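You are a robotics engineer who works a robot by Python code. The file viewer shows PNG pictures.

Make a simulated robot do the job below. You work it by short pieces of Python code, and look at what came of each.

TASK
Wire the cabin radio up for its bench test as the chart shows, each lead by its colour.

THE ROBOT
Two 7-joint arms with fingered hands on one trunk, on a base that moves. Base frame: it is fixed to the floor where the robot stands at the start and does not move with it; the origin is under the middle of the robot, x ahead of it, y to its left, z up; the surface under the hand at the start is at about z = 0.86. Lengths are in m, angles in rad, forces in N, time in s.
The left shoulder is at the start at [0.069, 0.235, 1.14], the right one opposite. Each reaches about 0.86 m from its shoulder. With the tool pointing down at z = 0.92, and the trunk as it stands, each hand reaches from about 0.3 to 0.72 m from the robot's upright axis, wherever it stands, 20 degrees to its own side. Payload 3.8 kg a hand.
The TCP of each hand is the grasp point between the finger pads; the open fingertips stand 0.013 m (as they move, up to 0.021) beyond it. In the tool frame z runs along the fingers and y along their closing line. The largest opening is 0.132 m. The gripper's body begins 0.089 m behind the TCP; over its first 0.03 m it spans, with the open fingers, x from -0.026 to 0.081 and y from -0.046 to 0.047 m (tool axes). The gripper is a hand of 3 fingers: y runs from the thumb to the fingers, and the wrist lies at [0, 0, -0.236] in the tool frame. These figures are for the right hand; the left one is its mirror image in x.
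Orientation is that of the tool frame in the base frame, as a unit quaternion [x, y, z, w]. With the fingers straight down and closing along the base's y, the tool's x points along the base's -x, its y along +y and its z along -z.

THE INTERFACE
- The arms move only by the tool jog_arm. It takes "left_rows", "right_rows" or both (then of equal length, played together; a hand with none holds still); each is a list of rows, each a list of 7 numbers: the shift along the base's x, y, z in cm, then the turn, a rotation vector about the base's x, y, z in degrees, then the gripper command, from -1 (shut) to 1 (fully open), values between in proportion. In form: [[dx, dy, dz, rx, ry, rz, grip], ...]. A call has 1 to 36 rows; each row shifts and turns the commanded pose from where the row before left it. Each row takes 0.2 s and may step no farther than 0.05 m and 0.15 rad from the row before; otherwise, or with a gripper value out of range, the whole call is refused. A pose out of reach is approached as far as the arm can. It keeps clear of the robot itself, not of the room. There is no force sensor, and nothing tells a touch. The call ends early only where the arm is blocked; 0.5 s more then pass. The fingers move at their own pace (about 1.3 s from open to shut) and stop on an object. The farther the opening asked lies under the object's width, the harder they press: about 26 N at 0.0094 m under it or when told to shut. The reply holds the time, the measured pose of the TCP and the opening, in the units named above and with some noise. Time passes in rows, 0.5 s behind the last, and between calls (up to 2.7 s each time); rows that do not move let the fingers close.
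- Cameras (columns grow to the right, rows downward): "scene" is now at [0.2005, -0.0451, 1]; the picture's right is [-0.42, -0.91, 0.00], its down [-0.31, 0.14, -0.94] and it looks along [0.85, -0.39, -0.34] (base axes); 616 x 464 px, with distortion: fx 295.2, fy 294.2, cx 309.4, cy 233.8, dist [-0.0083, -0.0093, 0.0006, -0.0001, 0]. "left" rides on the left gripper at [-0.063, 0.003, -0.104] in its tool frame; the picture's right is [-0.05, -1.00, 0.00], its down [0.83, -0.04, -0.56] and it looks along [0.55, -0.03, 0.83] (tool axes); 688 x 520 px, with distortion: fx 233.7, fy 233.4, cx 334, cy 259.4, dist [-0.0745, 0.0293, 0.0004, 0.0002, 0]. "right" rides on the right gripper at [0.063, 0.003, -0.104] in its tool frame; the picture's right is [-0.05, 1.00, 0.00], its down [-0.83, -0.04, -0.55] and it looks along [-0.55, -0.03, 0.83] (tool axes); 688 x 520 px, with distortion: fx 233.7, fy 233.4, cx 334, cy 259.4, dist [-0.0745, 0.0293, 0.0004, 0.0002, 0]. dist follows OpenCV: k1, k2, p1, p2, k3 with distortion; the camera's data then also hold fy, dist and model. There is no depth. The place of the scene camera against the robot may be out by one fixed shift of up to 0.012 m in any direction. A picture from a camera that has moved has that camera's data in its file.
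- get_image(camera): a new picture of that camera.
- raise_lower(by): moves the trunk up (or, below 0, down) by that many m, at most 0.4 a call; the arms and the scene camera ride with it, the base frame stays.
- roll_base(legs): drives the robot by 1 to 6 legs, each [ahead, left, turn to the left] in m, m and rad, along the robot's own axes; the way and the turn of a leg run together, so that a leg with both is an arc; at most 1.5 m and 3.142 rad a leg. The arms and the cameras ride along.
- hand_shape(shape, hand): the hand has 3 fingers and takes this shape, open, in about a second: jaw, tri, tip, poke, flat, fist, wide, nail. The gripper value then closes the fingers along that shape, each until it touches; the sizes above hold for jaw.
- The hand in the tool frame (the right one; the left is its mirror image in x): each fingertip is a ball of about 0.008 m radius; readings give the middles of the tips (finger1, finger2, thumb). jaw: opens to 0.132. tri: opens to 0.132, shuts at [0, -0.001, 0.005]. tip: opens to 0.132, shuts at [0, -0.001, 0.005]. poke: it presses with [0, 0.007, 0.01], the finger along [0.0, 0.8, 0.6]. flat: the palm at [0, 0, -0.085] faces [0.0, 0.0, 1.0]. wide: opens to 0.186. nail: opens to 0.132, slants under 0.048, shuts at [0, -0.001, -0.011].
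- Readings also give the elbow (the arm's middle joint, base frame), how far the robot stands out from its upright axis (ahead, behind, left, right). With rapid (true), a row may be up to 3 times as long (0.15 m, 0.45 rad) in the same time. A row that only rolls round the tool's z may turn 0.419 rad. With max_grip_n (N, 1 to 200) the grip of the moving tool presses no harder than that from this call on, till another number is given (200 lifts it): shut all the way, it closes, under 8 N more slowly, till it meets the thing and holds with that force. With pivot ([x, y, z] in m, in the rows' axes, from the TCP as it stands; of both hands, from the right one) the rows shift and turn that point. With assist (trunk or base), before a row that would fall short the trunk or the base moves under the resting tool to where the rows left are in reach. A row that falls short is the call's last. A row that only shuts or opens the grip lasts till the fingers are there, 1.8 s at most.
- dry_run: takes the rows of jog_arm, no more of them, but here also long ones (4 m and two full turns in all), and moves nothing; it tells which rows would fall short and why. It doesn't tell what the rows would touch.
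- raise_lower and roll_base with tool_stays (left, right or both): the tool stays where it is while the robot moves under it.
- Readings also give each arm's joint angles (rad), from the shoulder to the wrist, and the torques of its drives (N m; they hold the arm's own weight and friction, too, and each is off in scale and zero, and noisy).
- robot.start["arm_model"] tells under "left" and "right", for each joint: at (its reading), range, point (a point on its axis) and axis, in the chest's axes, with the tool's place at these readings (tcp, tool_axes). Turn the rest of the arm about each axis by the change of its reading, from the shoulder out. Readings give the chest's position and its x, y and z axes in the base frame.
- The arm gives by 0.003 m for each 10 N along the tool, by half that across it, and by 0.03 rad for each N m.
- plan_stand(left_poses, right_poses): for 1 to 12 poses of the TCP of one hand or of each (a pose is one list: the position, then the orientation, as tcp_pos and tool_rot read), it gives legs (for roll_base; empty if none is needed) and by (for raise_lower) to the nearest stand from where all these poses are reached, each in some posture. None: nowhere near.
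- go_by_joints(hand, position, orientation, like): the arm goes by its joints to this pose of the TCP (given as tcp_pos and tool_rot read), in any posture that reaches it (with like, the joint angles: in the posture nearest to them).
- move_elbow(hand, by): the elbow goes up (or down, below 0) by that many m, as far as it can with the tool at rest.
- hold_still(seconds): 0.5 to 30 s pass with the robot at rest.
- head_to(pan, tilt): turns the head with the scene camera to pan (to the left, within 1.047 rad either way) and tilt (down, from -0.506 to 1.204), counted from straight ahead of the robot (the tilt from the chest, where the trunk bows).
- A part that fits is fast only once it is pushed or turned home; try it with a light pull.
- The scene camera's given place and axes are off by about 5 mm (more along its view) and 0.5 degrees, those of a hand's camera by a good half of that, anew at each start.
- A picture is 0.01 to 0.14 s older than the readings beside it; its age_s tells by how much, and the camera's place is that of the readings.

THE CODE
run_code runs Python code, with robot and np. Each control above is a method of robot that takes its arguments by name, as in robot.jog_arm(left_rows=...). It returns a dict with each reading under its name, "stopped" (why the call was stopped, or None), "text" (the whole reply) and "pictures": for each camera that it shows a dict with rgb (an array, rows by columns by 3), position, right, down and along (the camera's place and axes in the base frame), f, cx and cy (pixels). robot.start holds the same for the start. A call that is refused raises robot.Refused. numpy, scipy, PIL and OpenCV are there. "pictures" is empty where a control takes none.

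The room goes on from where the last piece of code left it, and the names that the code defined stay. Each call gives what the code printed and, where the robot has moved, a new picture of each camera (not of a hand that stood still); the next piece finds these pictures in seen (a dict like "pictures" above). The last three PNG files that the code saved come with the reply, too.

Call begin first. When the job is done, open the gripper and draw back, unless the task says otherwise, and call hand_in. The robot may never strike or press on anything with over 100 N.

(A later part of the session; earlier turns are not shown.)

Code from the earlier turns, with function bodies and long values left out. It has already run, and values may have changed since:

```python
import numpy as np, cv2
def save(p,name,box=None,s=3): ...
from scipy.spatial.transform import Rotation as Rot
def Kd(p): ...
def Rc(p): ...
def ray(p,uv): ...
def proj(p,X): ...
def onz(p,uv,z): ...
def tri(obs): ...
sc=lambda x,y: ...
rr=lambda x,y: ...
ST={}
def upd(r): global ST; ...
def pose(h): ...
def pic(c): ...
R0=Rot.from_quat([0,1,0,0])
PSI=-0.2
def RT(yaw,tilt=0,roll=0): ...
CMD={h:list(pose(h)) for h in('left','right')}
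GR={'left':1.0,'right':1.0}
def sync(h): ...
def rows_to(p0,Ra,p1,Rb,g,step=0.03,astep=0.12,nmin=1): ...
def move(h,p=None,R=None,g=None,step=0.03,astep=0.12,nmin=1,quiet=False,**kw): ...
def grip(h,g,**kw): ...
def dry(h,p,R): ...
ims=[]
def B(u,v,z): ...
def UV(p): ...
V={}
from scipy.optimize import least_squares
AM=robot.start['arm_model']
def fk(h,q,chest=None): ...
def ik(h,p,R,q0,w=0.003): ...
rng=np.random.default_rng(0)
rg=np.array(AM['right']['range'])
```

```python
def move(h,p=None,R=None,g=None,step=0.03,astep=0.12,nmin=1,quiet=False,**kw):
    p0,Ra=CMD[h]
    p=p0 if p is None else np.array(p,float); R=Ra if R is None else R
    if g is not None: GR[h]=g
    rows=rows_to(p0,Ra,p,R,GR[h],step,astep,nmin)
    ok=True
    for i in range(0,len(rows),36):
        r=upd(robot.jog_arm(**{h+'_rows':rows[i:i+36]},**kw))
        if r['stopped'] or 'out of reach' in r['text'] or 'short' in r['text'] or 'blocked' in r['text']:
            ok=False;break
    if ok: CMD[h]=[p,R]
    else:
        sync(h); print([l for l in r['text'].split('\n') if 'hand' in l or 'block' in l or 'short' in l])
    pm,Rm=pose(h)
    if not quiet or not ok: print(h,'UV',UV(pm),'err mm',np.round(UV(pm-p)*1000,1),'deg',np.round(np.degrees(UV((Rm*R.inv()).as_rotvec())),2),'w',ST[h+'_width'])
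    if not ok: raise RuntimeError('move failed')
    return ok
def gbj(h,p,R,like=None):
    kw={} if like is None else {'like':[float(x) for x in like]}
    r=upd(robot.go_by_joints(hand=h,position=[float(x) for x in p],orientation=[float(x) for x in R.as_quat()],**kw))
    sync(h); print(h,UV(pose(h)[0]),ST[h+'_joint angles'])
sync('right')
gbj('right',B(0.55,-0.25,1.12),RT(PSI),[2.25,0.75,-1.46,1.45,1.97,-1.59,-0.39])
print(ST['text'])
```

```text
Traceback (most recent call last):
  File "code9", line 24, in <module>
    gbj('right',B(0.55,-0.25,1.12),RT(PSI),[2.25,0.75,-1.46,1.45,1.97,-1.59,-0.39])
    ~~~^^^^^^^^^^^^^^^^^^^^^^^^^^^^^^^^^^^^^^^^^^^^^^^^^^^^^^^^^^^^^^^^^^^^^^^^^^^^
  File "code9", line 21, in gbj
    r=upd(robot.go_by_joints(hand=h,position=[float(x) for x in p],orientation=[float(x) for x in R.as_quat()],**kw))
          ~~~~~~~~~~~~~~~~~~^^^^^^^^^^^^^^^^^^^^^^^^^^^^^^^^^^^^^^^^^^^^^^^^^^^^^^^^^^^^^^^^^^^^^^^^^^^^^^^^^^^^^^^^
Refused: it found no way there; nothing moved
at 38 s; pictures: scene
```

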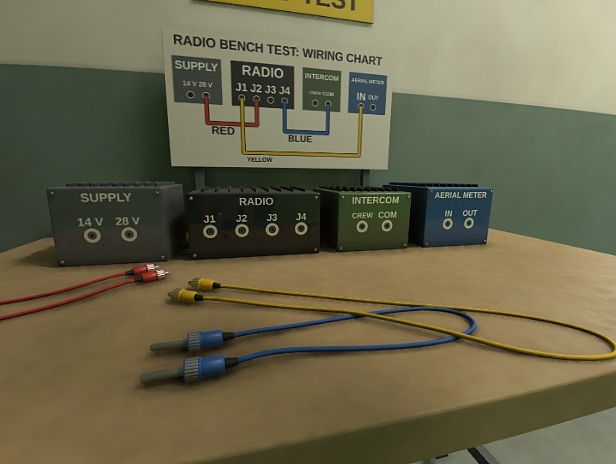

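```python
q0=np.array(ST['right_joint angles'])
qa,e,m,el=ik('right',B(0.5,-0.35,1.15),RT(PSI),[2.3,1.2,-1.4,1.6,-1.1,1.7,2.3]);print(qa,e,m)
qb,e,m,el=ik('right',B(0.55,-0.3,1.12),RT(PSI),[2.25,0.75,-1.46,1.45,1.97,-1.59,-0.39]);print(qb,e,m)
for a,b in[(q0,qa),(qa,qb)]:
    for s in np.linspace(0,1,7):
        q=a+(b-a)*s; p,R,pts=fk('right',q); print(np.round(q,2),UV(p),UV(R.apply([0,0,1])),UV(pts[3]))
```

```text
[ 2.4602  1.4834 -1.5057  1.8918 -0.9832  1.8069  2.5448] 2.3870460650514353e-05 0.20021410805509388
[ 2.336   1.2888 -1.4618  1.7712  2.0764 -1.7332 -0.5613] 1.8794342552342198e-05 0.27388392787296656
[-0.57  2.56  1.57  1.66 -0.91  1.78  2.62] [ 0.498  -0.2669  1.1646] [ 0.0028  0.008  -1.    ] [ 0.333  -0.5054  1.3205]
[-0.06  2.38  1.06  1.7  -0.92  1.78  2.61] [ 0.4953 -0.3752  1.2122] [ 0.1579 -0.0792 -0.9843] [ 0.2497 -0.5471  1.3462]
[ 0.44  2.2   0.54  1.74 -0.94  1.79  2.6 ] [ 0.4757 -0.4617  1.2199] [ 0.2181 -0.0108 -0.9759] [ 0.1926 -0.5938  1.3177]
[ 0.95  2.02  0.03  1.78 -0.95  1.79  2.58] [ 0.4732 -0.492   1.1876] [ 0.2071  0.1462 -0.9673] [ 0.1872 -0.629   1.2655]
[ 1.45  1.84 -0.48  1.81 -0.96  1.8   2.57] [ 0.4911 -0.4596  1.1529] [ 0.1232  0.2633 -0.9568] [ 0.23   -0.6381  1.2304]
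[ 1.96  1.66 -0.99  1.85 -0.97  1.8   2.56] [ 0.5042 -0.396   1.1404] [ 0.0203  0.2215 -0.9749] [ 0.2885 -0.6167  1.2417]
[ 2.46  1.48 -1.51  1.89 -0.98  1.81  2.54] [ 0.5  -0.35  1.15] [ 0.      0.0001 -1.    ] [ 0.3192 -0.5723  1.3008]
[ 2.46  1.48 -1.51  1.89 -0.98  1.81  2.54] [ 0.5  -0.35  1.15] [ 0.      0.0001 -1.    ] [ 0.3192 -0.5723  1.3008]
[ 2.44  1.45 -1.5   1.87 -0.47  1.22  2.03] [ 0.4852 -0.1787  1.2131] [-0.0998  0.6907 -0.7162] [ 0.3283 -0.5662  1.3009]
[ 2.42  1.42 -1.49  1.85  0.04  0.63  1.51] [ 0.5289 -0.0993  1.3499] [ 0.0488  0.9917 -0.1189] [ 0.3374 -0.5598  1.3006]
[ 2.4   1.39 -1.48  1.83  0.55  0.04  0.99] [ 0.6453 -0.1269  1.4197] [0.5058 0.84   0.1964] [ 0.3465 -0.5533  1.2997]
[ 2.38  1.35 -1.48  1.81  1.06 -0.55  0.47] [ 0.738  -0.1999  1.3444] [ 0.8627  0.4957 -0.0999] [ 0.3554 -0.5466  1.2983]
[ 2.36  1.32 -1.47  1.79  1.57 -1.14 -0.04] [ 0.7022 -0.2579  1.1961] [ 0.6775  0.2141 -0.7037] [ 0.3643 -0.5399  1.2964]
[ 2.34  1.29 -1.46  1.77  2.08 -1.73 -0.56] [ 0.55 -0.3   1.12] [ 0.  0. -1.] [ 0.373 -0.533  1.294]
at 38 s; pictures: none, as the robot has not moved
```

```python
for q in [qa,qa+(qb-qa)*0.33,qa+(qb-qa)*0.62,qb]:
    p,R,_=fk('right',q); gbj('right',p,R,q)
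print(ST['text'])
```

```text
right [ 0.5    -0.3497  1.1503] [2.419, 1.478, -1.466, 1.892, -0.993, 1.812, 2.555]
right [ 0.5246 -0.1005  1.3512] [2.461, 1.421, -1.539, 1.85, 0.061, 0.639, 1.492]
right [ 0.7189 -0.1801  1.3812] [2.402, 1.367, -1.492, 1.82, 0.908, -0.386, 0.628]
right [ 0.5498 -0.3003  1.1188] [2.416, 1.292, -1.574, 1.77, 2.112, -1.686, -0.59]
t: 51.8
left_tcp_pos: [0.5345, 0.1152, 1.1501]
left_tool_rot: [0.102, 0.995, 0.0, 0.0]
left_width: 0.1318
left_shape: jaw
left_fingertips: [[-0.0118, 0.0736, 0.0046], [0.0121, 0.0738, 0.0053], [-0.0001, -0.075, 0.0039]]
left_joint angles: [2.251, 1.625, -1.286, 1.847, -1.063, 1.936, -0.749]
left_joint torques: [10.39, 0.04, 5.92, -2.64, 0.09, 0.04, -0.04]
left_elbow: [0.367, 0.3349, 1.268]
right_tcp_pos: [0.4792, -0.4035, 1.1188]
right_tool_rot: [0.099, 0.995, 0.003, -0.002]
right_width: 0.1312
right_shape: jaw
right_fingertips: [[0.0124, 0.0741, 0.005], [-0.0122, 0.0735, 0.0046], [-0.0002, -0.0759, 0.0038]]
right_joint angles: [2.416, 1.292, -1.574, 1.77, 2.112, -1.686, -0.59]
right_joint torques: [11.18, -0.3, 5.26, -2.82, 0.0, -0.02, 0.05]
right_elbow: [0.2512, -0.5944, 1.3074]
trunk travel left (down, up): [-0.425, 0.057]
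robot x, y, heading: [0.0777, -0.1166, -0.202]
stands out: [0.503, 0.28, 0.575, 0.503]
chest position: [0.1007, -0.1227, 1.1262]
chest axes: [[0.9186, -0.1895, -0.3466], [0.2021, 0.9794, 0.0001], [0.3395, -0.0701, 0.938]]
head pan, tilt: [-0.251, 0.199]
at 52 s; pictures: scene, right
```

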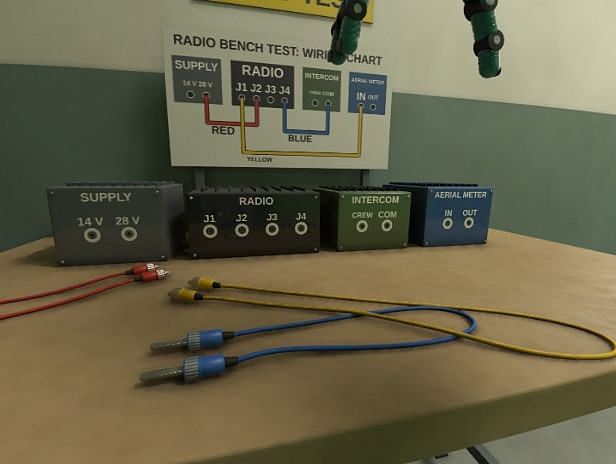

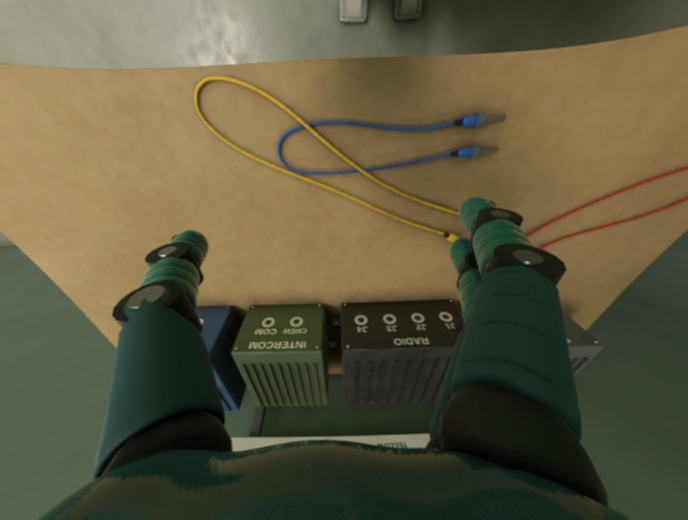

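```python
sync('left')
move('left',B(0.42,0.25,1.1),RT(PSI+1.2))
pl=pic('left')
im=pl['rgb'].copy()
for u in [0.2,0.25,0.3,0.35,0.43]:
    pts=proj(pl,[B(u,-0.099,z) for z in np.linspace(0.8,1.1,7)])
    cv2.polylines(im,[np.int32(pts)],False,(255,255,0),1)
for z in [0.86,1.0]:
    pts=proj(pl,[B(u,-0.099,z) for u in np.linspace(0.1,0.45,7)])
    cv2.polylines(im,[np.int32(pts)],False,(255,0,0),1)
save(im,'a.png',None,2)
move('right',B(0.62,-0.09,0.95),RT(PSI))
V['b']=pic('right')
save(V['b'],'b.png',(200,60,500,400),3)
```

```text
left UV [0.4192 0.2504 1.0996] err mm [-0.8  0.4 -0.4] deg [ 0.15 -0.18  0.6 ] w 0.1318
right UV [ 0.6193 -0.0899  0.9522] err mm [-0.7  0.1  2.2] deg [-0.32 -0.26 -0.13] w 0.1312
at 57 s; pictures: scene, right, left, a.png, b.png
```

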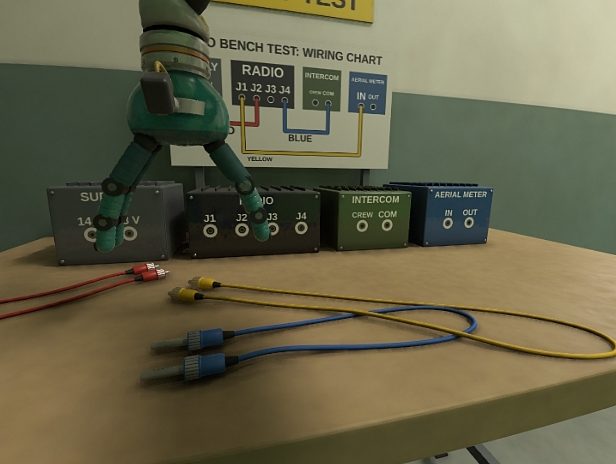

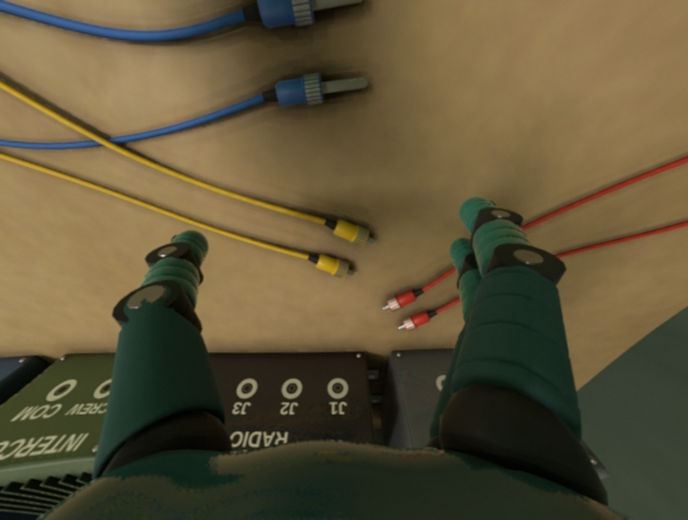

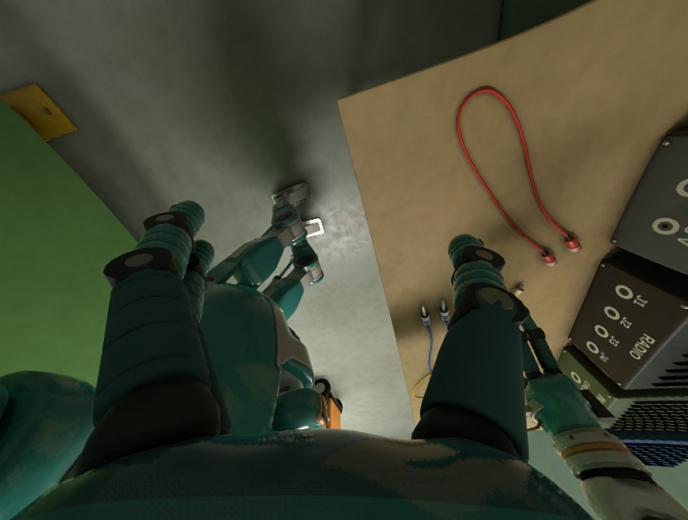

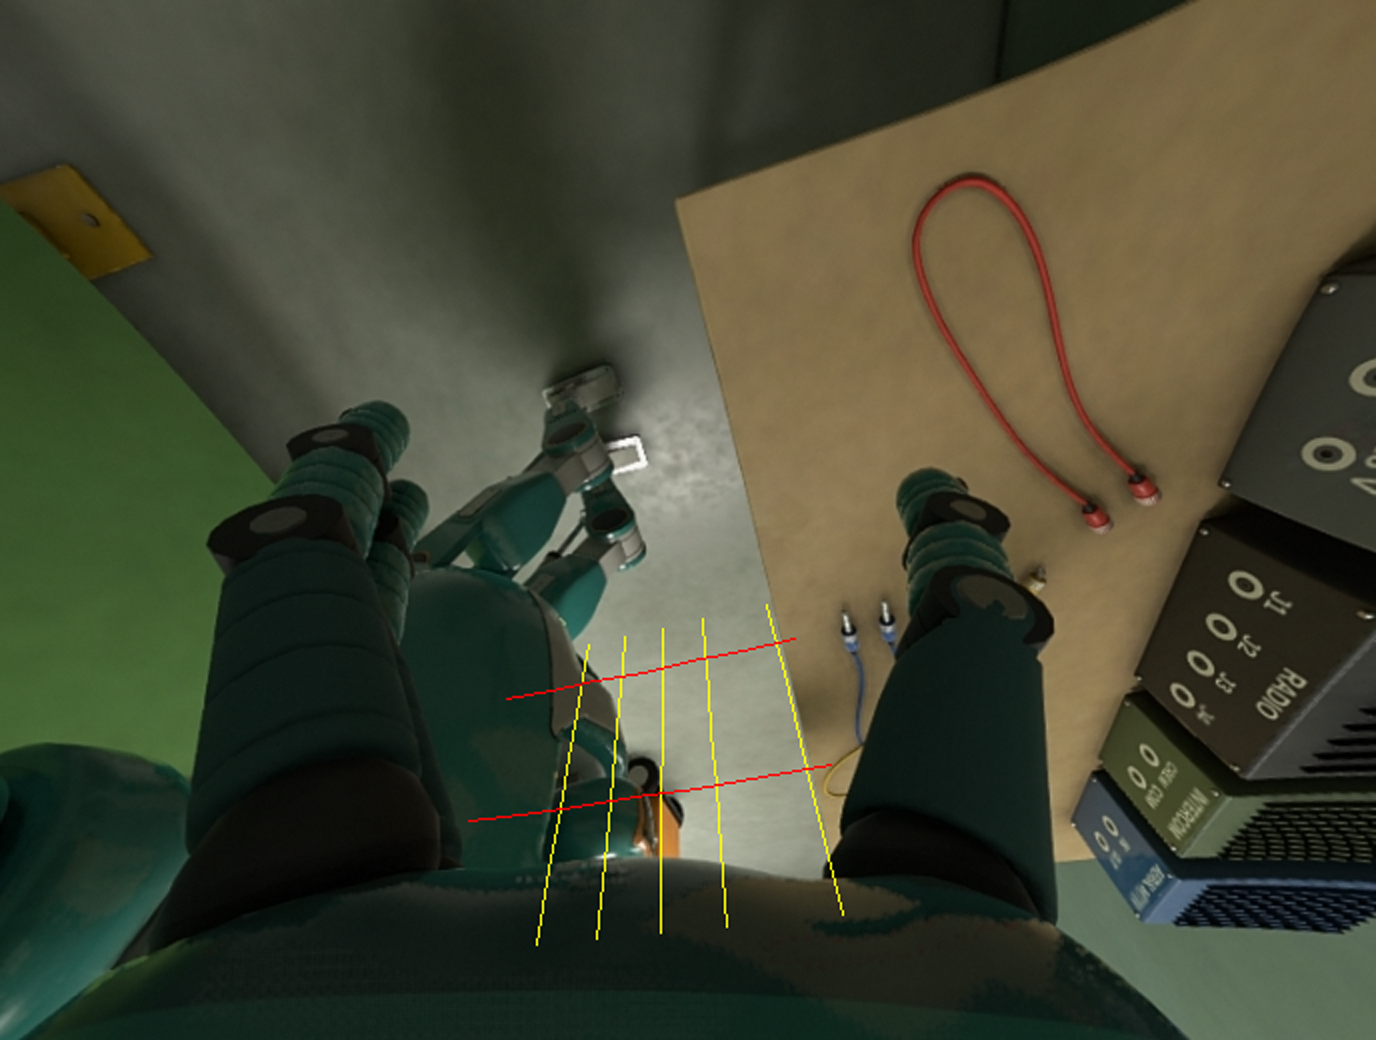

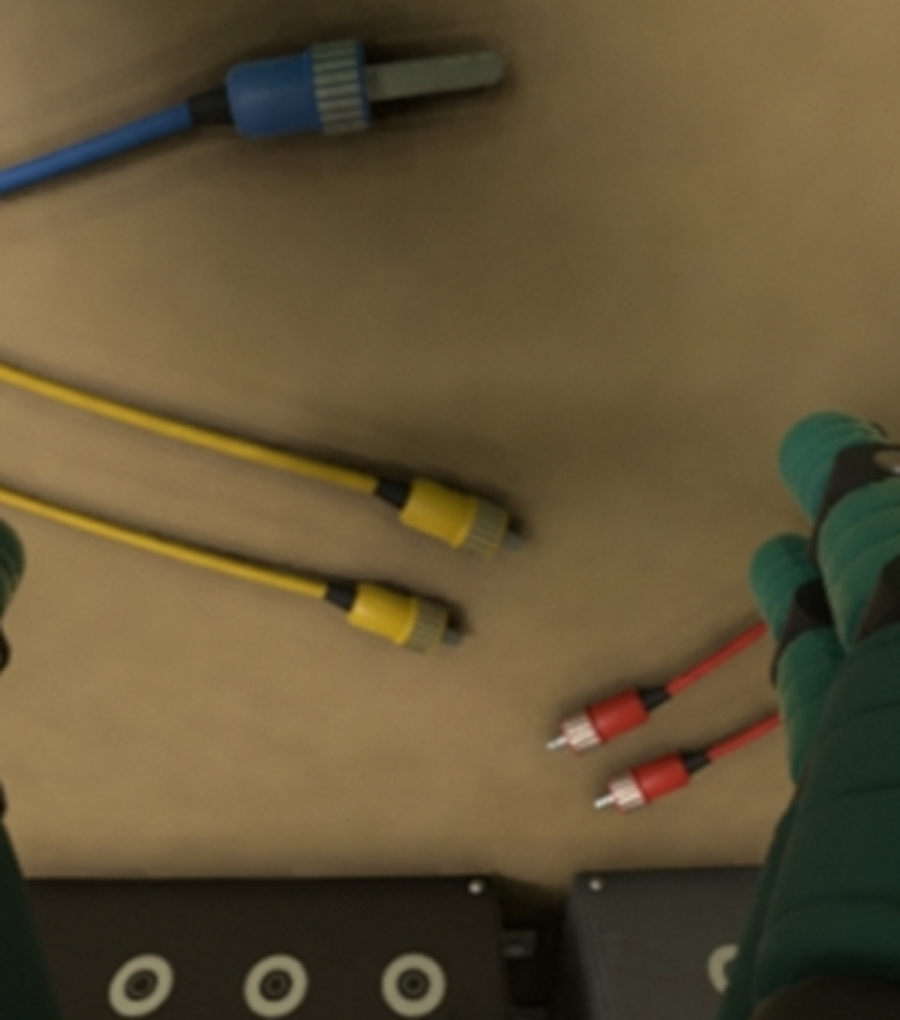

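```python
move('right',B(0.55,-0.2,1.05),RT(PSI))
move('left',B(0.45,0.25,1.1),RT(PSI+1.2))
r=upd(robot.roll_base(legs=[[0.09,0,0]])); sync('left');sync('right')
print(UV([*ST['robot x, y, heading'][:2],0]),ST['robot x, y, heading'],UV(pose('right')[0]))
move('right',B(0.72,-0.085,0.91),RT(PSI))
V['c']=pic('right')
save(V['c'],'b.png',(180,0,500,300),4)
print(ST['right_joint angles'])
```

```text
right UV [ 0.5522 -0.2018  1.0517] err mm [ 2.2 -1.8  1.7] deg [-0.31 -0.38  0.09] w 0.1312
left UV [0.4503 0.251  1.0996] err mm [ 0.3  1.  -0.4] deg [0.   0.   0.35] w 0.1318
[ 0.1878 -0.0991  0.    ] [0.1644, -0.1344, -0.206] [ 0.6424 -0.2005  1.0498]
right UV [ 0.7181 -0.086   0.9107] err mm [-1.9 -1.   0.7] deg [-0.11 -0.01 -0.13] w 0.1312
[2.1, 0.553, -1.651, 1.318, 1.88, -1.333, -0.428]
at 62 s; pictures: scene, right, left, b.png
```

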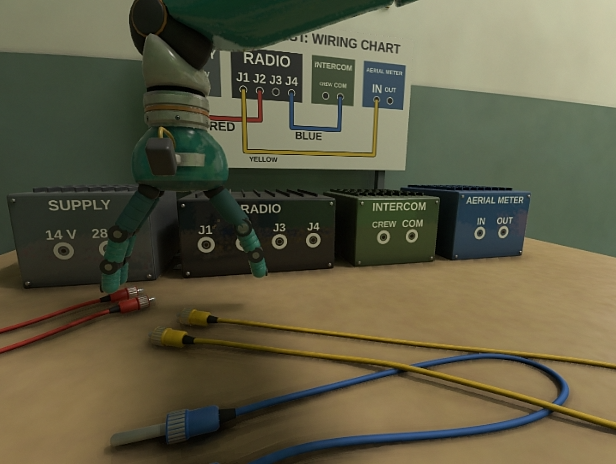

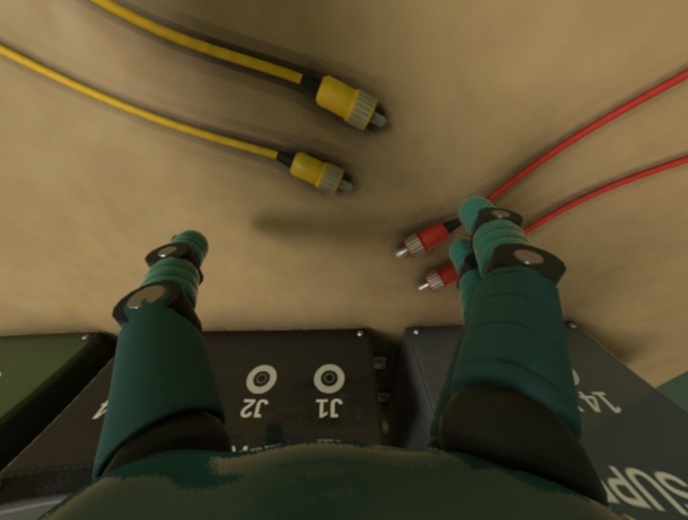

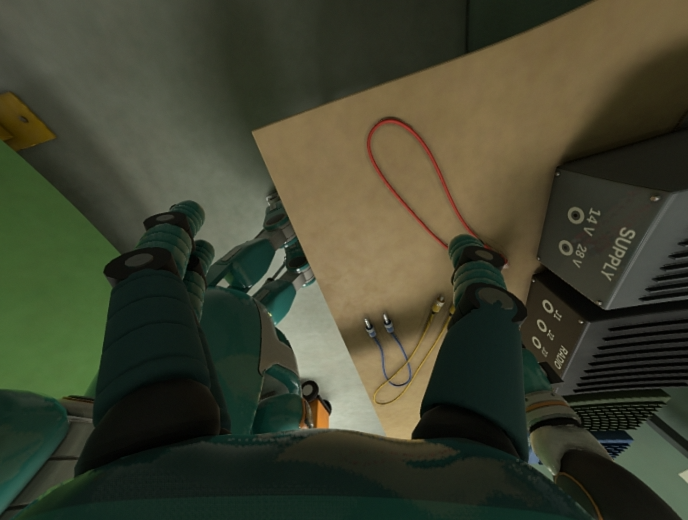

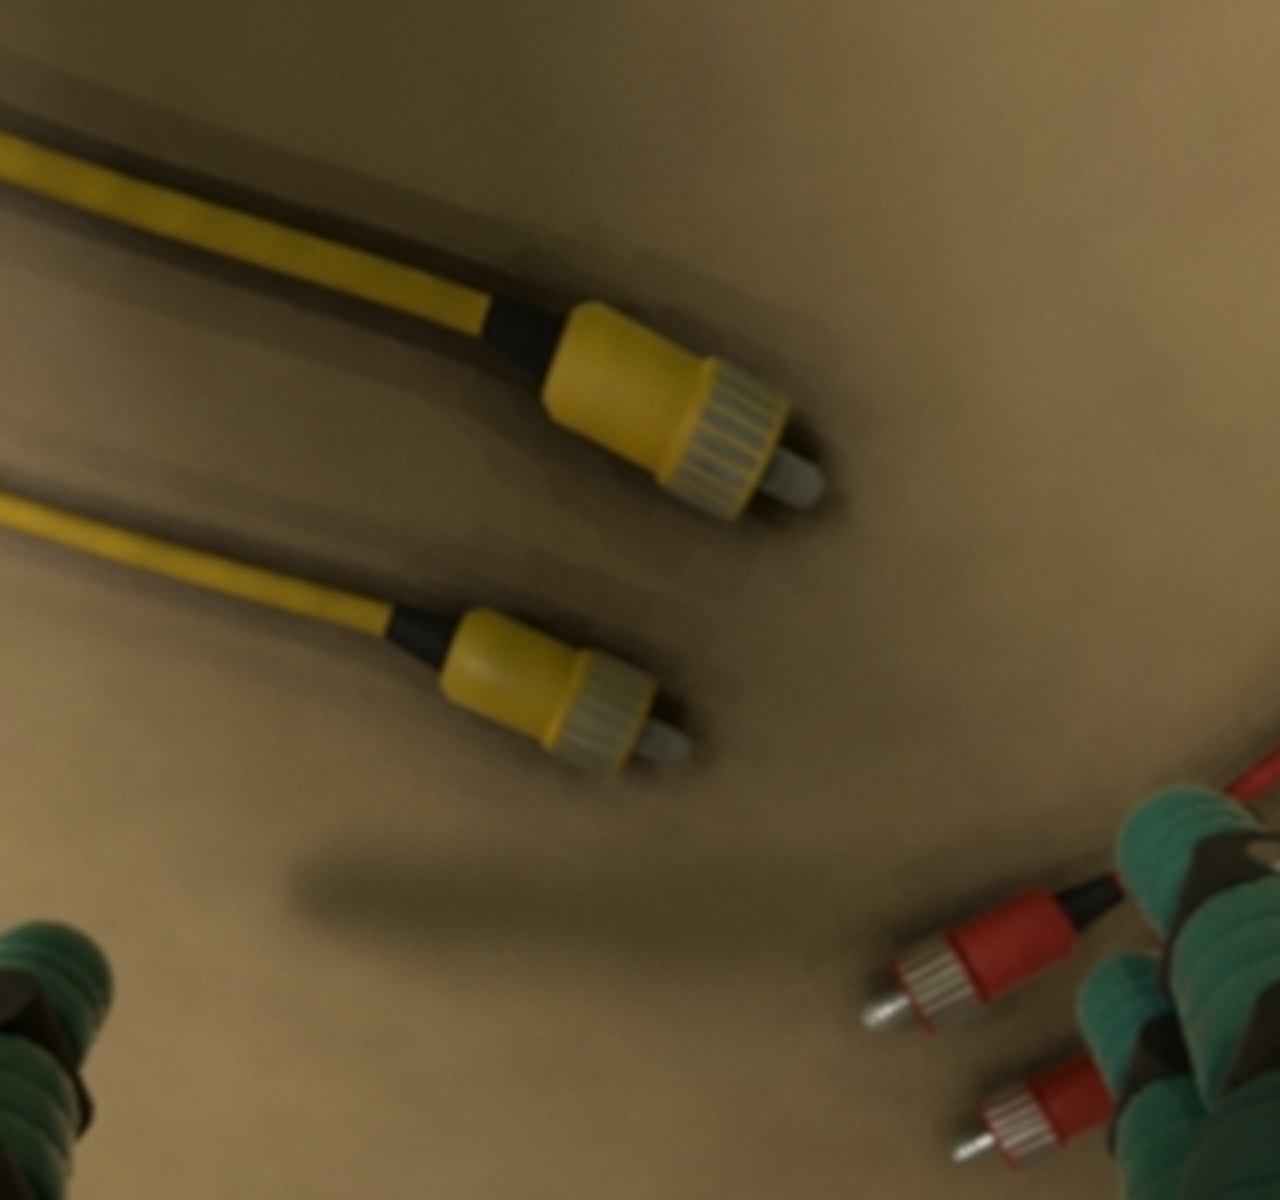

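```python
CAL=[]
def shot(h,tag=None):
    p=pic(h); p['tcp'],p['R']=pose(h); p['q']=ST[h+'_joint angles']; return p
for (u,v,z,yaw,tilt) in [(0.76,-0.09,0.93,0,0.35),(0.77,0.0,0.93,0,0.2),(0.74,0.03,0.95,-0.5,0.3),(0.74,-0.12,0.95,0.5,0.3),(0.77,-0.15,0.92,0,0.15),(0.72,-0.2,0.99,0,0.1),(0.77,-0.255,0.92,0,0.2),(0.73,-0.2,0.95,-0.5,0.4),(0.75,-0.35,0.95,0.45,0.3),(0.77,-0.44,0.92,0,0.2),(0.73,-0.5,0.96,0,0.5),(0.77,-0.58,0.92,0,0.2),(0.74,-0.5,0.94,-0.5,0.25),(0.68,-0.4,1.0,0,0.2)]:
    move('right',B(u,v,z),RT(PSI+yaw,tilt))
    CAL.append(shot('right'))
save(np.vstack([np.hstack([c['rgb'] for c in CAL[i:i+3]]) for i in (0,3,6,9)]),'a.png',None,0.7)
save(CAL[4],'b.png',(220,240,450,440),5)
```

```text
right UV [ 0.7568 -0.0916  0.9305] err mm [-3.2 -1.6  0.5] deg [ 0.03  0.26 -0.07] w 0.1312
right UV [0.7675 0.0003 0.9319] err mm [-2.5  0.3  1.9] deg [ 0.    0.15 -0.19] w 0.1312
right UV [0.7378 0.0299 0.9507] err mm [-2.2 -0.1  0.7] deg [ 0.08  0.13 -0.24] w 0.1312
right UV [ 0.7378 -0.1199  0.9514] err mm [-2.2  0.1  1.4] deg [0.15 0.02 0.29] w 0.1312
right UV [ 0.7678 -0.1488  0.9209] err mm [-2.2  1.2  0.9] deg [-0.08  0.28 -0.17] w 0.1312
right UV [ 0.7173 -0.1997  0.9904] err mm [-2.7  0.3  0.4] deg [ 0.24 -0.12 -0.02] w 0.1312
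right UV [ 0.7679 -0.2569  0.9227] err mm [-2.1 -1.9  2.7] deg [ 0.14 -0.18 -0.06] w 0.1312
right UV [ 0.727  -0.2028  0.9509] err mm [-3.  -2.8  0.9] deg [ 0.12 -0.19 -0.09] w 0.1312
right UV [ 0.7482 -0.3503  0.9517] err mm [-1.8 -0.3  1.7] deg [0.38 0.04 0.14] w 0.1312
right UV [ 0.7684 -0.4411  0.9196] err mm [-1.6 -1.1 -0.4] deg [ 0.02 -0.07 -0.19] w 0.1312
right UV [ 0.7277 -0.5019  0.9614] err mm [-2.3 -1.9  1.4] deg [ 0.11 -0.2  -0.01] w 0.1312
right UV [ 0.7676 -0.5829  0.9195] err mm [-2.4 -2.9 -0.5] deg [0.19 0.06 0.29] w 0.1312
right UV [ 0.7366 -0.5005  0.9407] err mm [-3.4 -0.5  0.7] deg [ 0.07 -0.11  0.04] w 0.1312
right UV [ 0.6769 -0.4011  0.9996] err mm [-3.1 -1.1 -0.4] deg [-0.12  0.03  0.03] w 0.1312
at 82 s; pictures: scene, right, a.png, b.png
```

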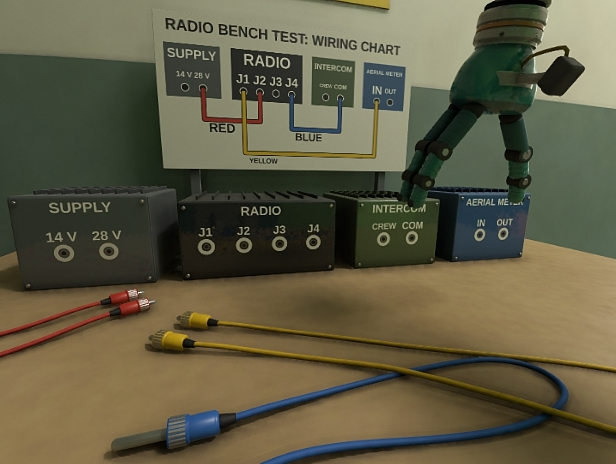

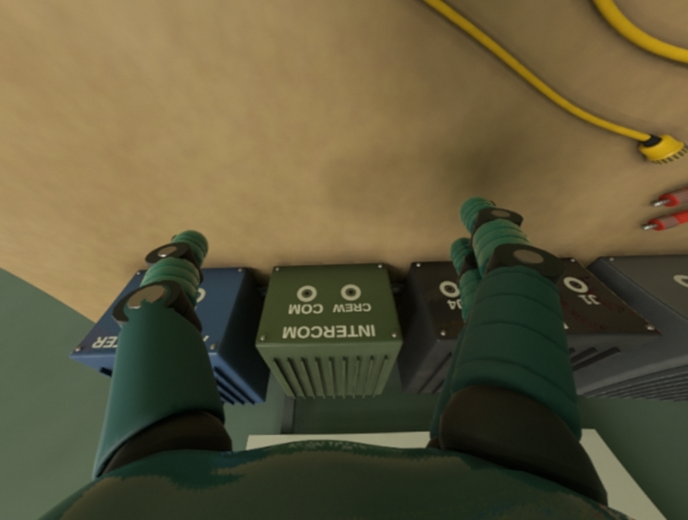

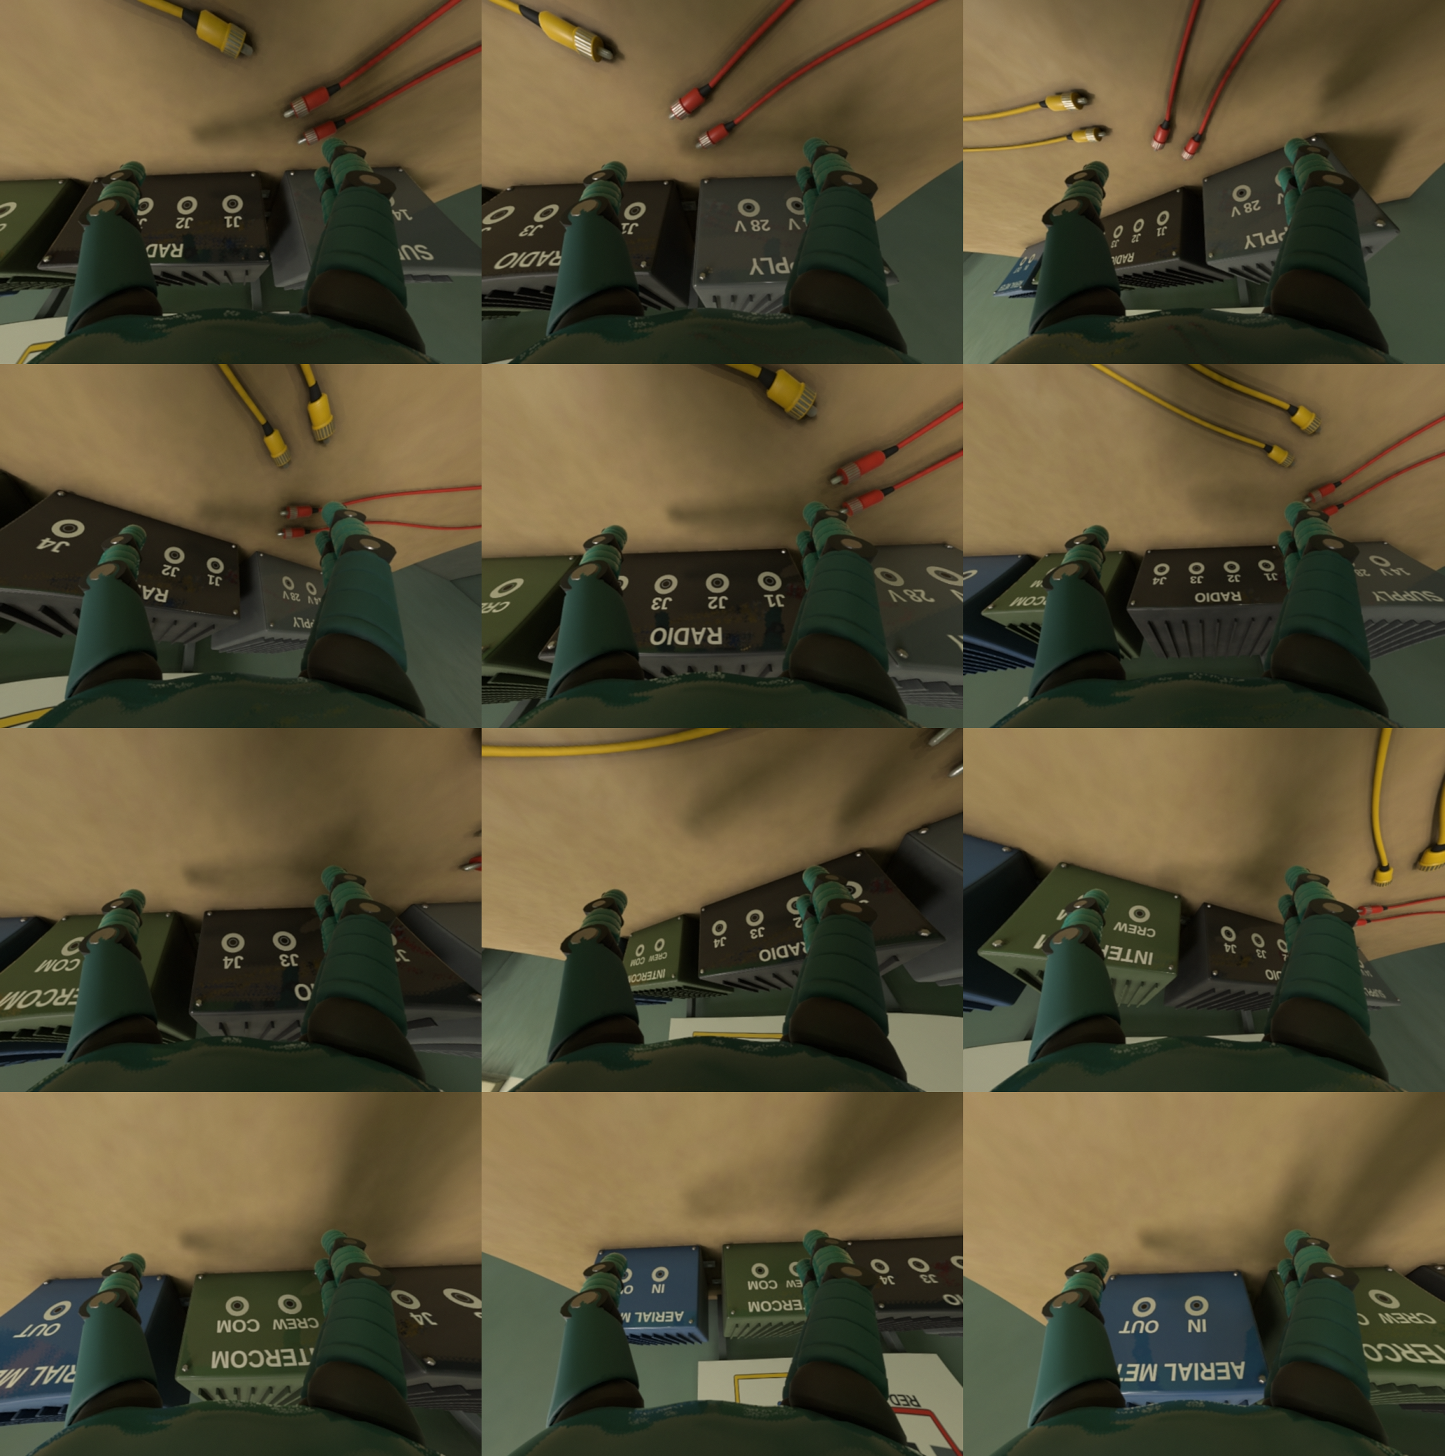

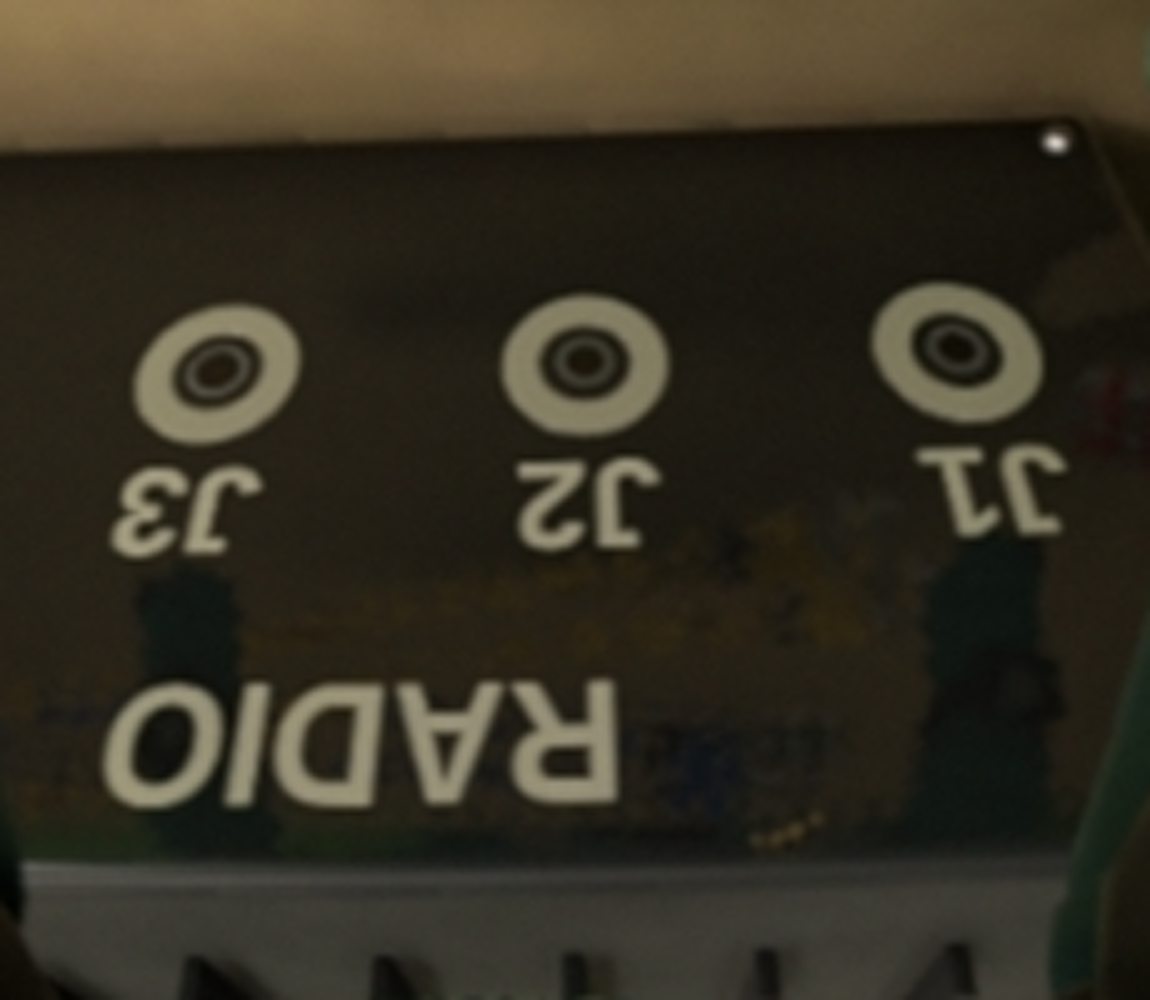

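```python
SG={'14':(0.838,0.09),'28':(0.839,0.037),'J1':(0.841,-0.092),'J2':(0.843,-0.147),'J3':(0.842,-0.203),'J4':(0.842,-0.258),'CREW':(0.84,-0.385),'COM':(0.842,-0.44),'IN':(0.842,-0.575),'OUT':(0.842,-0.63)}
SK={k:B(u,v,0.911) for k,(u,v) in SG.items()}
EU=B(1,0,0);EV=B(0,1,0);EZ=np.array([0,0,1.])
def warp(p,X,e1,e2,half,res):
    if np.isscalar(half): half=(half,half)
    a=np.arange(-half[0],half[0]+res/2,res); b=np.arange(-half[1],half[1]+res/2,res)
    aa,bb=np.meshgrid(a,b)
    P=X+aa[...,None]*e1+bb[...,None]*e2
    c=(P-p['position'])@Rc(p); x=c[...,0]/c[...,2]; y=c[...,1]/c[...,2]
    K,d=Kd(p); r2=x*x+y*y; f=1+d[0]*r2+d[1]*r2**2
    xd=x*f+2*d[2]*x*y+d[3]*(r2+2*x*x); yd=y*f+d[2]*(r2+2*y*y)+2*d[3]*x*y
    mx=(K[0,0]*xd+K[0,2]).astype(np.float32);my=(K[1,1]*yd+K[1,2]).astype(np.float32)
    mx[(c[...,2]<0.01)|(r2>4.5)]=-10
    return cv2.remap(np.ascontiguousarray(p['rgb']),mx,my,cv2.INTER_CUBIC),a,b
def ring(p,X,half=0.03,res=0.00025):
    w,a,b=warp(p,X,-EV,-EZ,half,res)
    g=w[...,0].astype(float)*0.7+w[...,1]*0.3
    # template
    rr_=np.arange(-64,65)*res; d=np.hypot(*np.meshgrid(rr_,rr_))
    T=((d>0.0068)&(d<0.0125)).astype(np.float32)
    m=cv2.matchTemplate(g.astype(np.float32),T,cv2.TM_CCOEFF_NORMED)
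    _,s,_,l=cv2.minMaxLoc(m); c=np.array(l,float)+64
    if s<0.7: return None
    from scipy.ndimage import map_coordinates
    for it in range(2):
        pts=[]
        for th in np.linspace(0,2*np.pi,48,endpoint=False):
            r=np.arange(0.0095,0.0165,res/2)/res
            pr=map_coordinates(g,[c[1]+r*np.sin(th),c[0]+r*np.cos(th)],order=1,mode='nearest')
            hi=pr[:8].mean();lo=pr[-8:].min()
            if hi-lo<25: continue
            k=np.argmax(pr<(hi+lo)/2)
            if k<1: continue
            rk=r[k-1]+(r[k]-r[k-1])*(pr[k-1]-(hi+lo)/2)/(pr[k-1]-pr[k])
            pts.append(c+rk*np.array([np.cos(th),np.sin(th)]))
        if len(pts)<44: return None
        pts=np.array(pts,np.float32); e=cv2.fitEllipse(pts); c=np.array(e[0])
    rad=np.linalg.norm(pts-c,axis=1)*res
    if rad.std()>0.0005: return None
    Xc=X-EV*(a[0]+c[0]*res)-EZ*(b[0]+c[1]*res)
    return proj(p,Xc),Xc,rad.mean(),rad.std(),s
OBS=[]
for i,p in enumerate(CAL):
    for k,X in SK.items():
        c=(X-p['position'])@Rc(p)
        if c[2]<0.05 or abs(c[0]/c[2])>1.2: continue
        o=ring(p,X)
        if o is not None:
            OBS.append((i,k,o[0])); print(i,k,np.round(o[0],1),UV(o[1]),round(o[2],4),round(o[3],5),round(o[4],2))
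```

```text
0 J1 [331.7 290.6] [ 0.841  -0.097   0.9078] 0.0128 6e-05 0.94
0 J2 [266.9 292.5] [ 0.843  -0.1552  0.9062] 0.013 8e-05 0.92
1 28 [381.2 295.9] [0.839  0.0334 0.9113] 0.0124 7e-05 0.94
1 J1 [218.6 300.5] [ 0.841  -0.102   0.9083] 0.013 0.00014 0.92
2 28 [397.  275.4] [0.839  0.035  0.9094] 0.0125 7e-05 0.94
2 J1 [284.8 310.8] [ 0.841  -0.1025  0.9065] 0.0131 0.00022 0.9
3 14 [444.2 320.2] [0.838  0.0859 0.9122] 0.0123 0.0002 0.9
3 28 [411.4 312.4] [0.839  0.033  0.9111] 0.0123 0.00016 0.91
3 J1 [307.3 287.1] [ 0.841  -0.0963  0.9085] 0.0127 9e-05 0.94
3 J2 [249.  272.6] [ 0.843  -0.1527  0.9066] 0.0129 0.00011 0.93
3 J4 [ 98.1 234.3] [ 0.842  -0.2681  0.9061] 0.0129 0.0001 0.93
4 28 [580.5 302.8] [0.839  0.0349 0.9116] 0.0123 0.00012 0.92
4 J1 [410.8 309.4] [ 0.841  -0.0954  0.9086] 0.0128 0.0001 0.94
4 J2 [336.5 311.9] [ 0.843  -0.153   0.9066] 0.0131 8e-05 0.91
4 J3 [263.  313.7] [ 0.842  -0.2116  0.9066] 0.0131 0.0001 0.9
5 14 [594.1 280.8] [0.838  0.087  0.9122] 0.0122 0.00023 0.91
5 J1 [432.5 287.3] [ 0.841  -0.0949  0.9068] 0.0128 0.00015 0.92
5 J2 [383.1 289.4] [ 0.843  -0.1509  0.9043] 0.013 0.00013 0.91
5 J3 [332.9 291.2] [ 0.842  -0.2086  0.9043] 0.013 0.00013 0.91
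5 J4 [283.  292.8] [ 0.842  -0.2667  0.9035] 0.0131 0.00018 0.9
6 J3 [405.7 303.3] [ 0.842  -0.2037  0.9077] 0.013 8e-05 0.92
6 J4 [332.3 305.8] [ 0.842  -0.2619  0.9071] 0.013 8e-05 0.91
7 J3 [389.5 270.5] [ 0.842  -0.2079  0.9052] 0.013 0.0001 0.92
7 J4 [339. 285.] [ 0.842  -0.2664  0.9045] 0.0131 0.00015 0.9
7 CREW [253.6 309.3] [ 0.84   -0.3993  0.9043] 0.0133 0.00029 0.87
8 J3 [420.6 302.7] [ 0.842  -0.2021  0.9065] 0.0128 0.00014 0.92
8 J4 [378.4 293.4] [ 0.842  -0.2586  0.9058] 0.0129 0.00011 0.92
8 CREW [251.6 264.7] [ 0.84   -0.3892  0.9057] 0.0128 7e-05 0.93
9 J4 [577.9 295.3] [ 0.842  -0.2516  0.9071] 0.013 0.00014 0.92
9 CREW [413.5 302.1] [ 0.84   -0.3846  0.9071] 0.013 8e-05 0.9
9 COM [338.5 304.8] [ 0.842  -0.4432  0.9051] 0.0132 8e-05 0.88
10 J4 [568.3 248.4] [ 0.842  -0.2521  0.9064] 0.0128 0.00014 0.93
10 COM [397.3 254.5] [ 0.842  -0.4387  0.9047] 0.0129 9e-05 0.92
11 CREW [599.6 294.5] [ 0.84   -0.3733  0.9055] 0.0129 0.00014 0.92
11 IN [332.9 304.3] [ 0.842  -0.588   0.9018] 0.0136 8e-05 0.82
13 J1 [574.9 284.1] [ 0.841  -0.0896  0.909 ] 0.0127 0.00021 0.91
13 J4 [449.  288.5] [ 0.842  -0.2567  0.9061] 0.0127 0.00049 0.9
13 CREW [350.4 291.8] [ 0.84   -0.3862  0.9059] 0.0128 0.0001 0.91
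13 COM [306.4 293. ] [ 0.842  -0.4441  0.9036] 0.013 0.00012 0.9
at 82 s; pictures: none, as the robot has not moved
```

```python
CORR={'right':np.zeros(6),'left':np.zeros(6),'scene':np.zeros(6)}
def cor(p,c,extra=None):
    q=dict(p); R=Rc(p); pos=p['position']+R@c[:3]; R=R@Rot.from_rotvec(c[3:]).as_matrix()
    if extra is not None:
        pos=pos+extra[:3]; R=Rot.from_rotvec(extra[3:]).as_matrix()@R
    q['position']=pos;q['right'],q['down'],q['along']=R.T; return q
def bundle(CAL,OBS,SK,sp=0.0006,sr=0.002,c0=None):
    keys=[k for k in SK if sum(o[1]==k for o in OBS)>=2]
    n=len(CAL)
    x0=np.r_[np.zeros(6),np.concatenate([SK[k] for k in keys]),np.zeros(6*n)]
    def res(x):
        c=x[:6];X={k:x[6+3*j:9+3*j] for j,k in enumerate(keys)};E=x[6+3*len(keys):].reshape(n,6)
        cams=[cor(CAL[i],c,E[i]) for i in range(n)]
        r=[(proj(cams[i],X[k])-uv)/0.15 for i,k,uv in OBS if k in X]
        return np.r_[np.concatenate(r),(E/[sp,sp,sp,sr,sr,sr]).ravel(),c/[.003,.003,.003,.006,.006,.006]]
    s=least_squares(res,x0,x_scale=0.001,loss='soft_l1',f_scale=2)
    x=s.x; cov=np.linalg.inv(s.jac.T@s.jac)
    no=2*sum(o[1] in keys for o in OBS)
    print('pix rms',np.sqrt(np.mean(s.fun[:no]**2))*0.15,'corr',x[:6],'sd',np.sqrt(np.diag(cov))[:6])
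    E=x[6+3*len(keys):].reshape(n,6); print('view rms',E.std(0))
    return x[:6],{k:x[6+3*j:9+3*j] for j,k in enumerate(keys)},E
c,X,E=bundle(CAL,OBS,SK)
SK.update(X); SK['IN']=B(0.828,-0.585,0.908);SK['OUT']=B(0.828,-0.64,0.908)
OBS=[]
for i,p in enumerate(CAL):
    for k,Xk in SK.items():
        cc=(Xk-p['position'])@Rc(p)
        if cc[2]<0.05 or abs(cc[0]/cc[2])>1.3: continue
        o=ring(cor(p,c),Xk)
        if o is not None and o[3]<0.0003: OBS.append((i,k,o[0]))
print(len(OBS),[(o[0],o[1]) for o in OBS if o[1] in('IN','OUT')])
c,X,E=bundle(CAL,OBS,SK); SK.update(X); CORR['right']=c
for k in X: print(k,UV(X[k]),[round(ring(cor(CAL[i],c,E[i]),X[k])[2],4) for i,kk,_ in OBS if kk==k and ring(cor(CAL[i],c,E[i]),X[k]) is not None])
```

```text
pix rms 0.022974829531965224 corr [ 0.0028  0.0018  0.0031 -0.0016  0.0012 -0.001 ] sd [0.0009 0.0016 0.0014 0.0024 0.0017 0.0013]
view rms [0.0002 0.0004 0.0003 0.0005 0.0007 0.0008]
46 [(9, 'OUT'), (10, 'IN'), (11, 'IN'), (11, 'OUT'), (12, 'IN'), (12, 'OUT')]
pix rms 0.021730149265702648 corr [ 0.0028  0.0028  0.0029 -0.0016  0.0021 -0.0008] sd [0.0008 0.0015 0.0012 0.0023 0.0016 0.0013]
view rms [0.0002 0.0004 0.0004 0.0007 0.0008 0.0008]
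14 [0.8419 0.0914 0.9126] [np.float64(0.0123), np.float64(0.0123)]
28 [0.8412 0.0364 0.9126] [np.float64(0.0123), np.float64(0.0123), np.float64(0.0123), np.float64(0.0122)]
J1 [ 0.8388 -0.0941  0.9128] [np.float64(0.0123), np.float64(0.0124), np.float64(0.0125), np.float64(0.0123), np.float64(0.0123), np.float64(0.0124), np.float64(0.0124)]
J2 [ 0.8381 -0.1491  0.9128] [np.float64(0.0123), np.float64(0.0123), np.float64(0.0123), np.float64(0.0124)]
J3 [ 0.837  -0.2042  0.9129] [np.float64(0.0125), np.float64(0.0123), np.float64(0.0124), np.float64(0.0123), np.float64(0.0123), np.float64(0.0124), np.float64(0.0122)]
J4 [ 0.8362 -0.2591  0.9129] [np.float64(0.0123), np.float64(0.0124), np.float64(0.0123), np.float64(0.0124), np.float64(0.0123), np.float64(0.0122), np.float64(0.0123)]
CREW [ 0.8343 -0.384   0.9129] [np.float64(0.0123), np.float64(0.0125), np.float64(0.0122), np.float64(0.0122), np.float64(0.0121), np.float64(0.0123)]
COM [ 0.8333 -0.439   0.913 ] [np.float64(0.0121), np.float64(0.0122), np.float64(0.0123)]
IN [ 0.8325 -0.5845  0.912 ] [np.float64(0.0124), np.float64(0.0123), np.float64(0.0124)]
OUT [ 0.8319 -0.6402  0.9119] [np.float64(0.0124), np.float64(0.0124), np.float64(0.0126)]
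at 82 s; pictures: none, as the robot has not moved
```

```python
PSI=-0.216
EU=B(1,0,0);EV=B(0,1,0)
for k in SK: print(k,UV(SK[k]))
def shot(h):
    p=pic(h); q=cor(p,CORR[h]); q['raw']=p
    if h!='scene': q['tcp'],q['R']=pose(h); q['q']=ST[h+'_joint angles']; q['tips']=np.array(ST[h+'_fingertips'])
    return q
PV=[]
for (u,v,z,yaw,tilt) in [(0.74,-0.08,0.90,0,0),(0.66,-0.08,0.90,0,0.1),(0.70,-0.03,0.90,1.2,0),(0.66,-0.11,0.90,1.2,0.1)]:
    if len(PV)==0: move('right',B(u,v,0.97),RT(PSI+yaw,tilt))
    move('right',B(u,v,z),RT(PSI+yaw,tilt))
    PV.append(shot('right'))
def grid(w,a,b,s=1,step=0.01):
    w=w.copy()
    for arr,ax in((a,1),(b,0)):
        for t in np.arange(np.ceil(arr[0]/step),np.floor(arr[-1]/step)+1):
            i=int(round((t*step-arr[0])/(arr[1]-arr[0])))
            if i>=len(arr): continue
            col=(0,255,255) if t==0 else (255,255,255)
            if ax==1: w[::6,i]=col
            else: w[i,::6]=col
    return w
ims=[grid(*warp(p,B(0.675,-0.075,0.87),-EV,-EU,0.06,0.0002)) for p in PV]
save(np.vstack([np.hstack(ims[:2]),np.hstack(ims[2:])]),'a.png',None,1)
```

```text
14 [0.8403 0.1049 0.9126]
28 [0.8405 0.0499 0.9126]
J1 [ 0.8402 -0.0807  0.9128]
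J2 [ 0.8404 -0.1357  0.9128]
J3 [ 0.8402 -0.1907  0.9129]
J4 [ 0.8403 -0.2457  0.9129]
CREW [ 0.8404 -0.3706  0.9129]
COM [ 0.8403 -0.4256  0.913 ]
IN [ 0.8418 -0.5711  0.912 ]
OUT [ 0.842  -0.6268  0.9119]
right UV [ 0.7376 -0.0788  0.9719] err mm [-2.4  1.2  1.9] deg [ 0.11  0.01 -0.14] w 0.1312
right UV [ 0.7361 -0.0792  0.9005] err mm [-3.9  0.8  0.5] deg [ 0.11  0.01 -0.03] w 0.1312
right UV [ 0.6564 -0.0798  0.9015] err mm [-3.6  0.2  1.5] deg [ 0.04  0.08 -0.15] w 0.1312
right UV [ 0.6971 -0.0301  0.9006] err mm [-2.9 -0.1  0.6] deg [0.19 0.31 0.08] w 0.1312
right UV [ 0.6551 -0.1093  0.8991] err mm [-4.9  0.7 -0.9] deg [-0.06 -0.05  0.13] w 0.1312
at 90 s; pictures: scene, right, a.png
```

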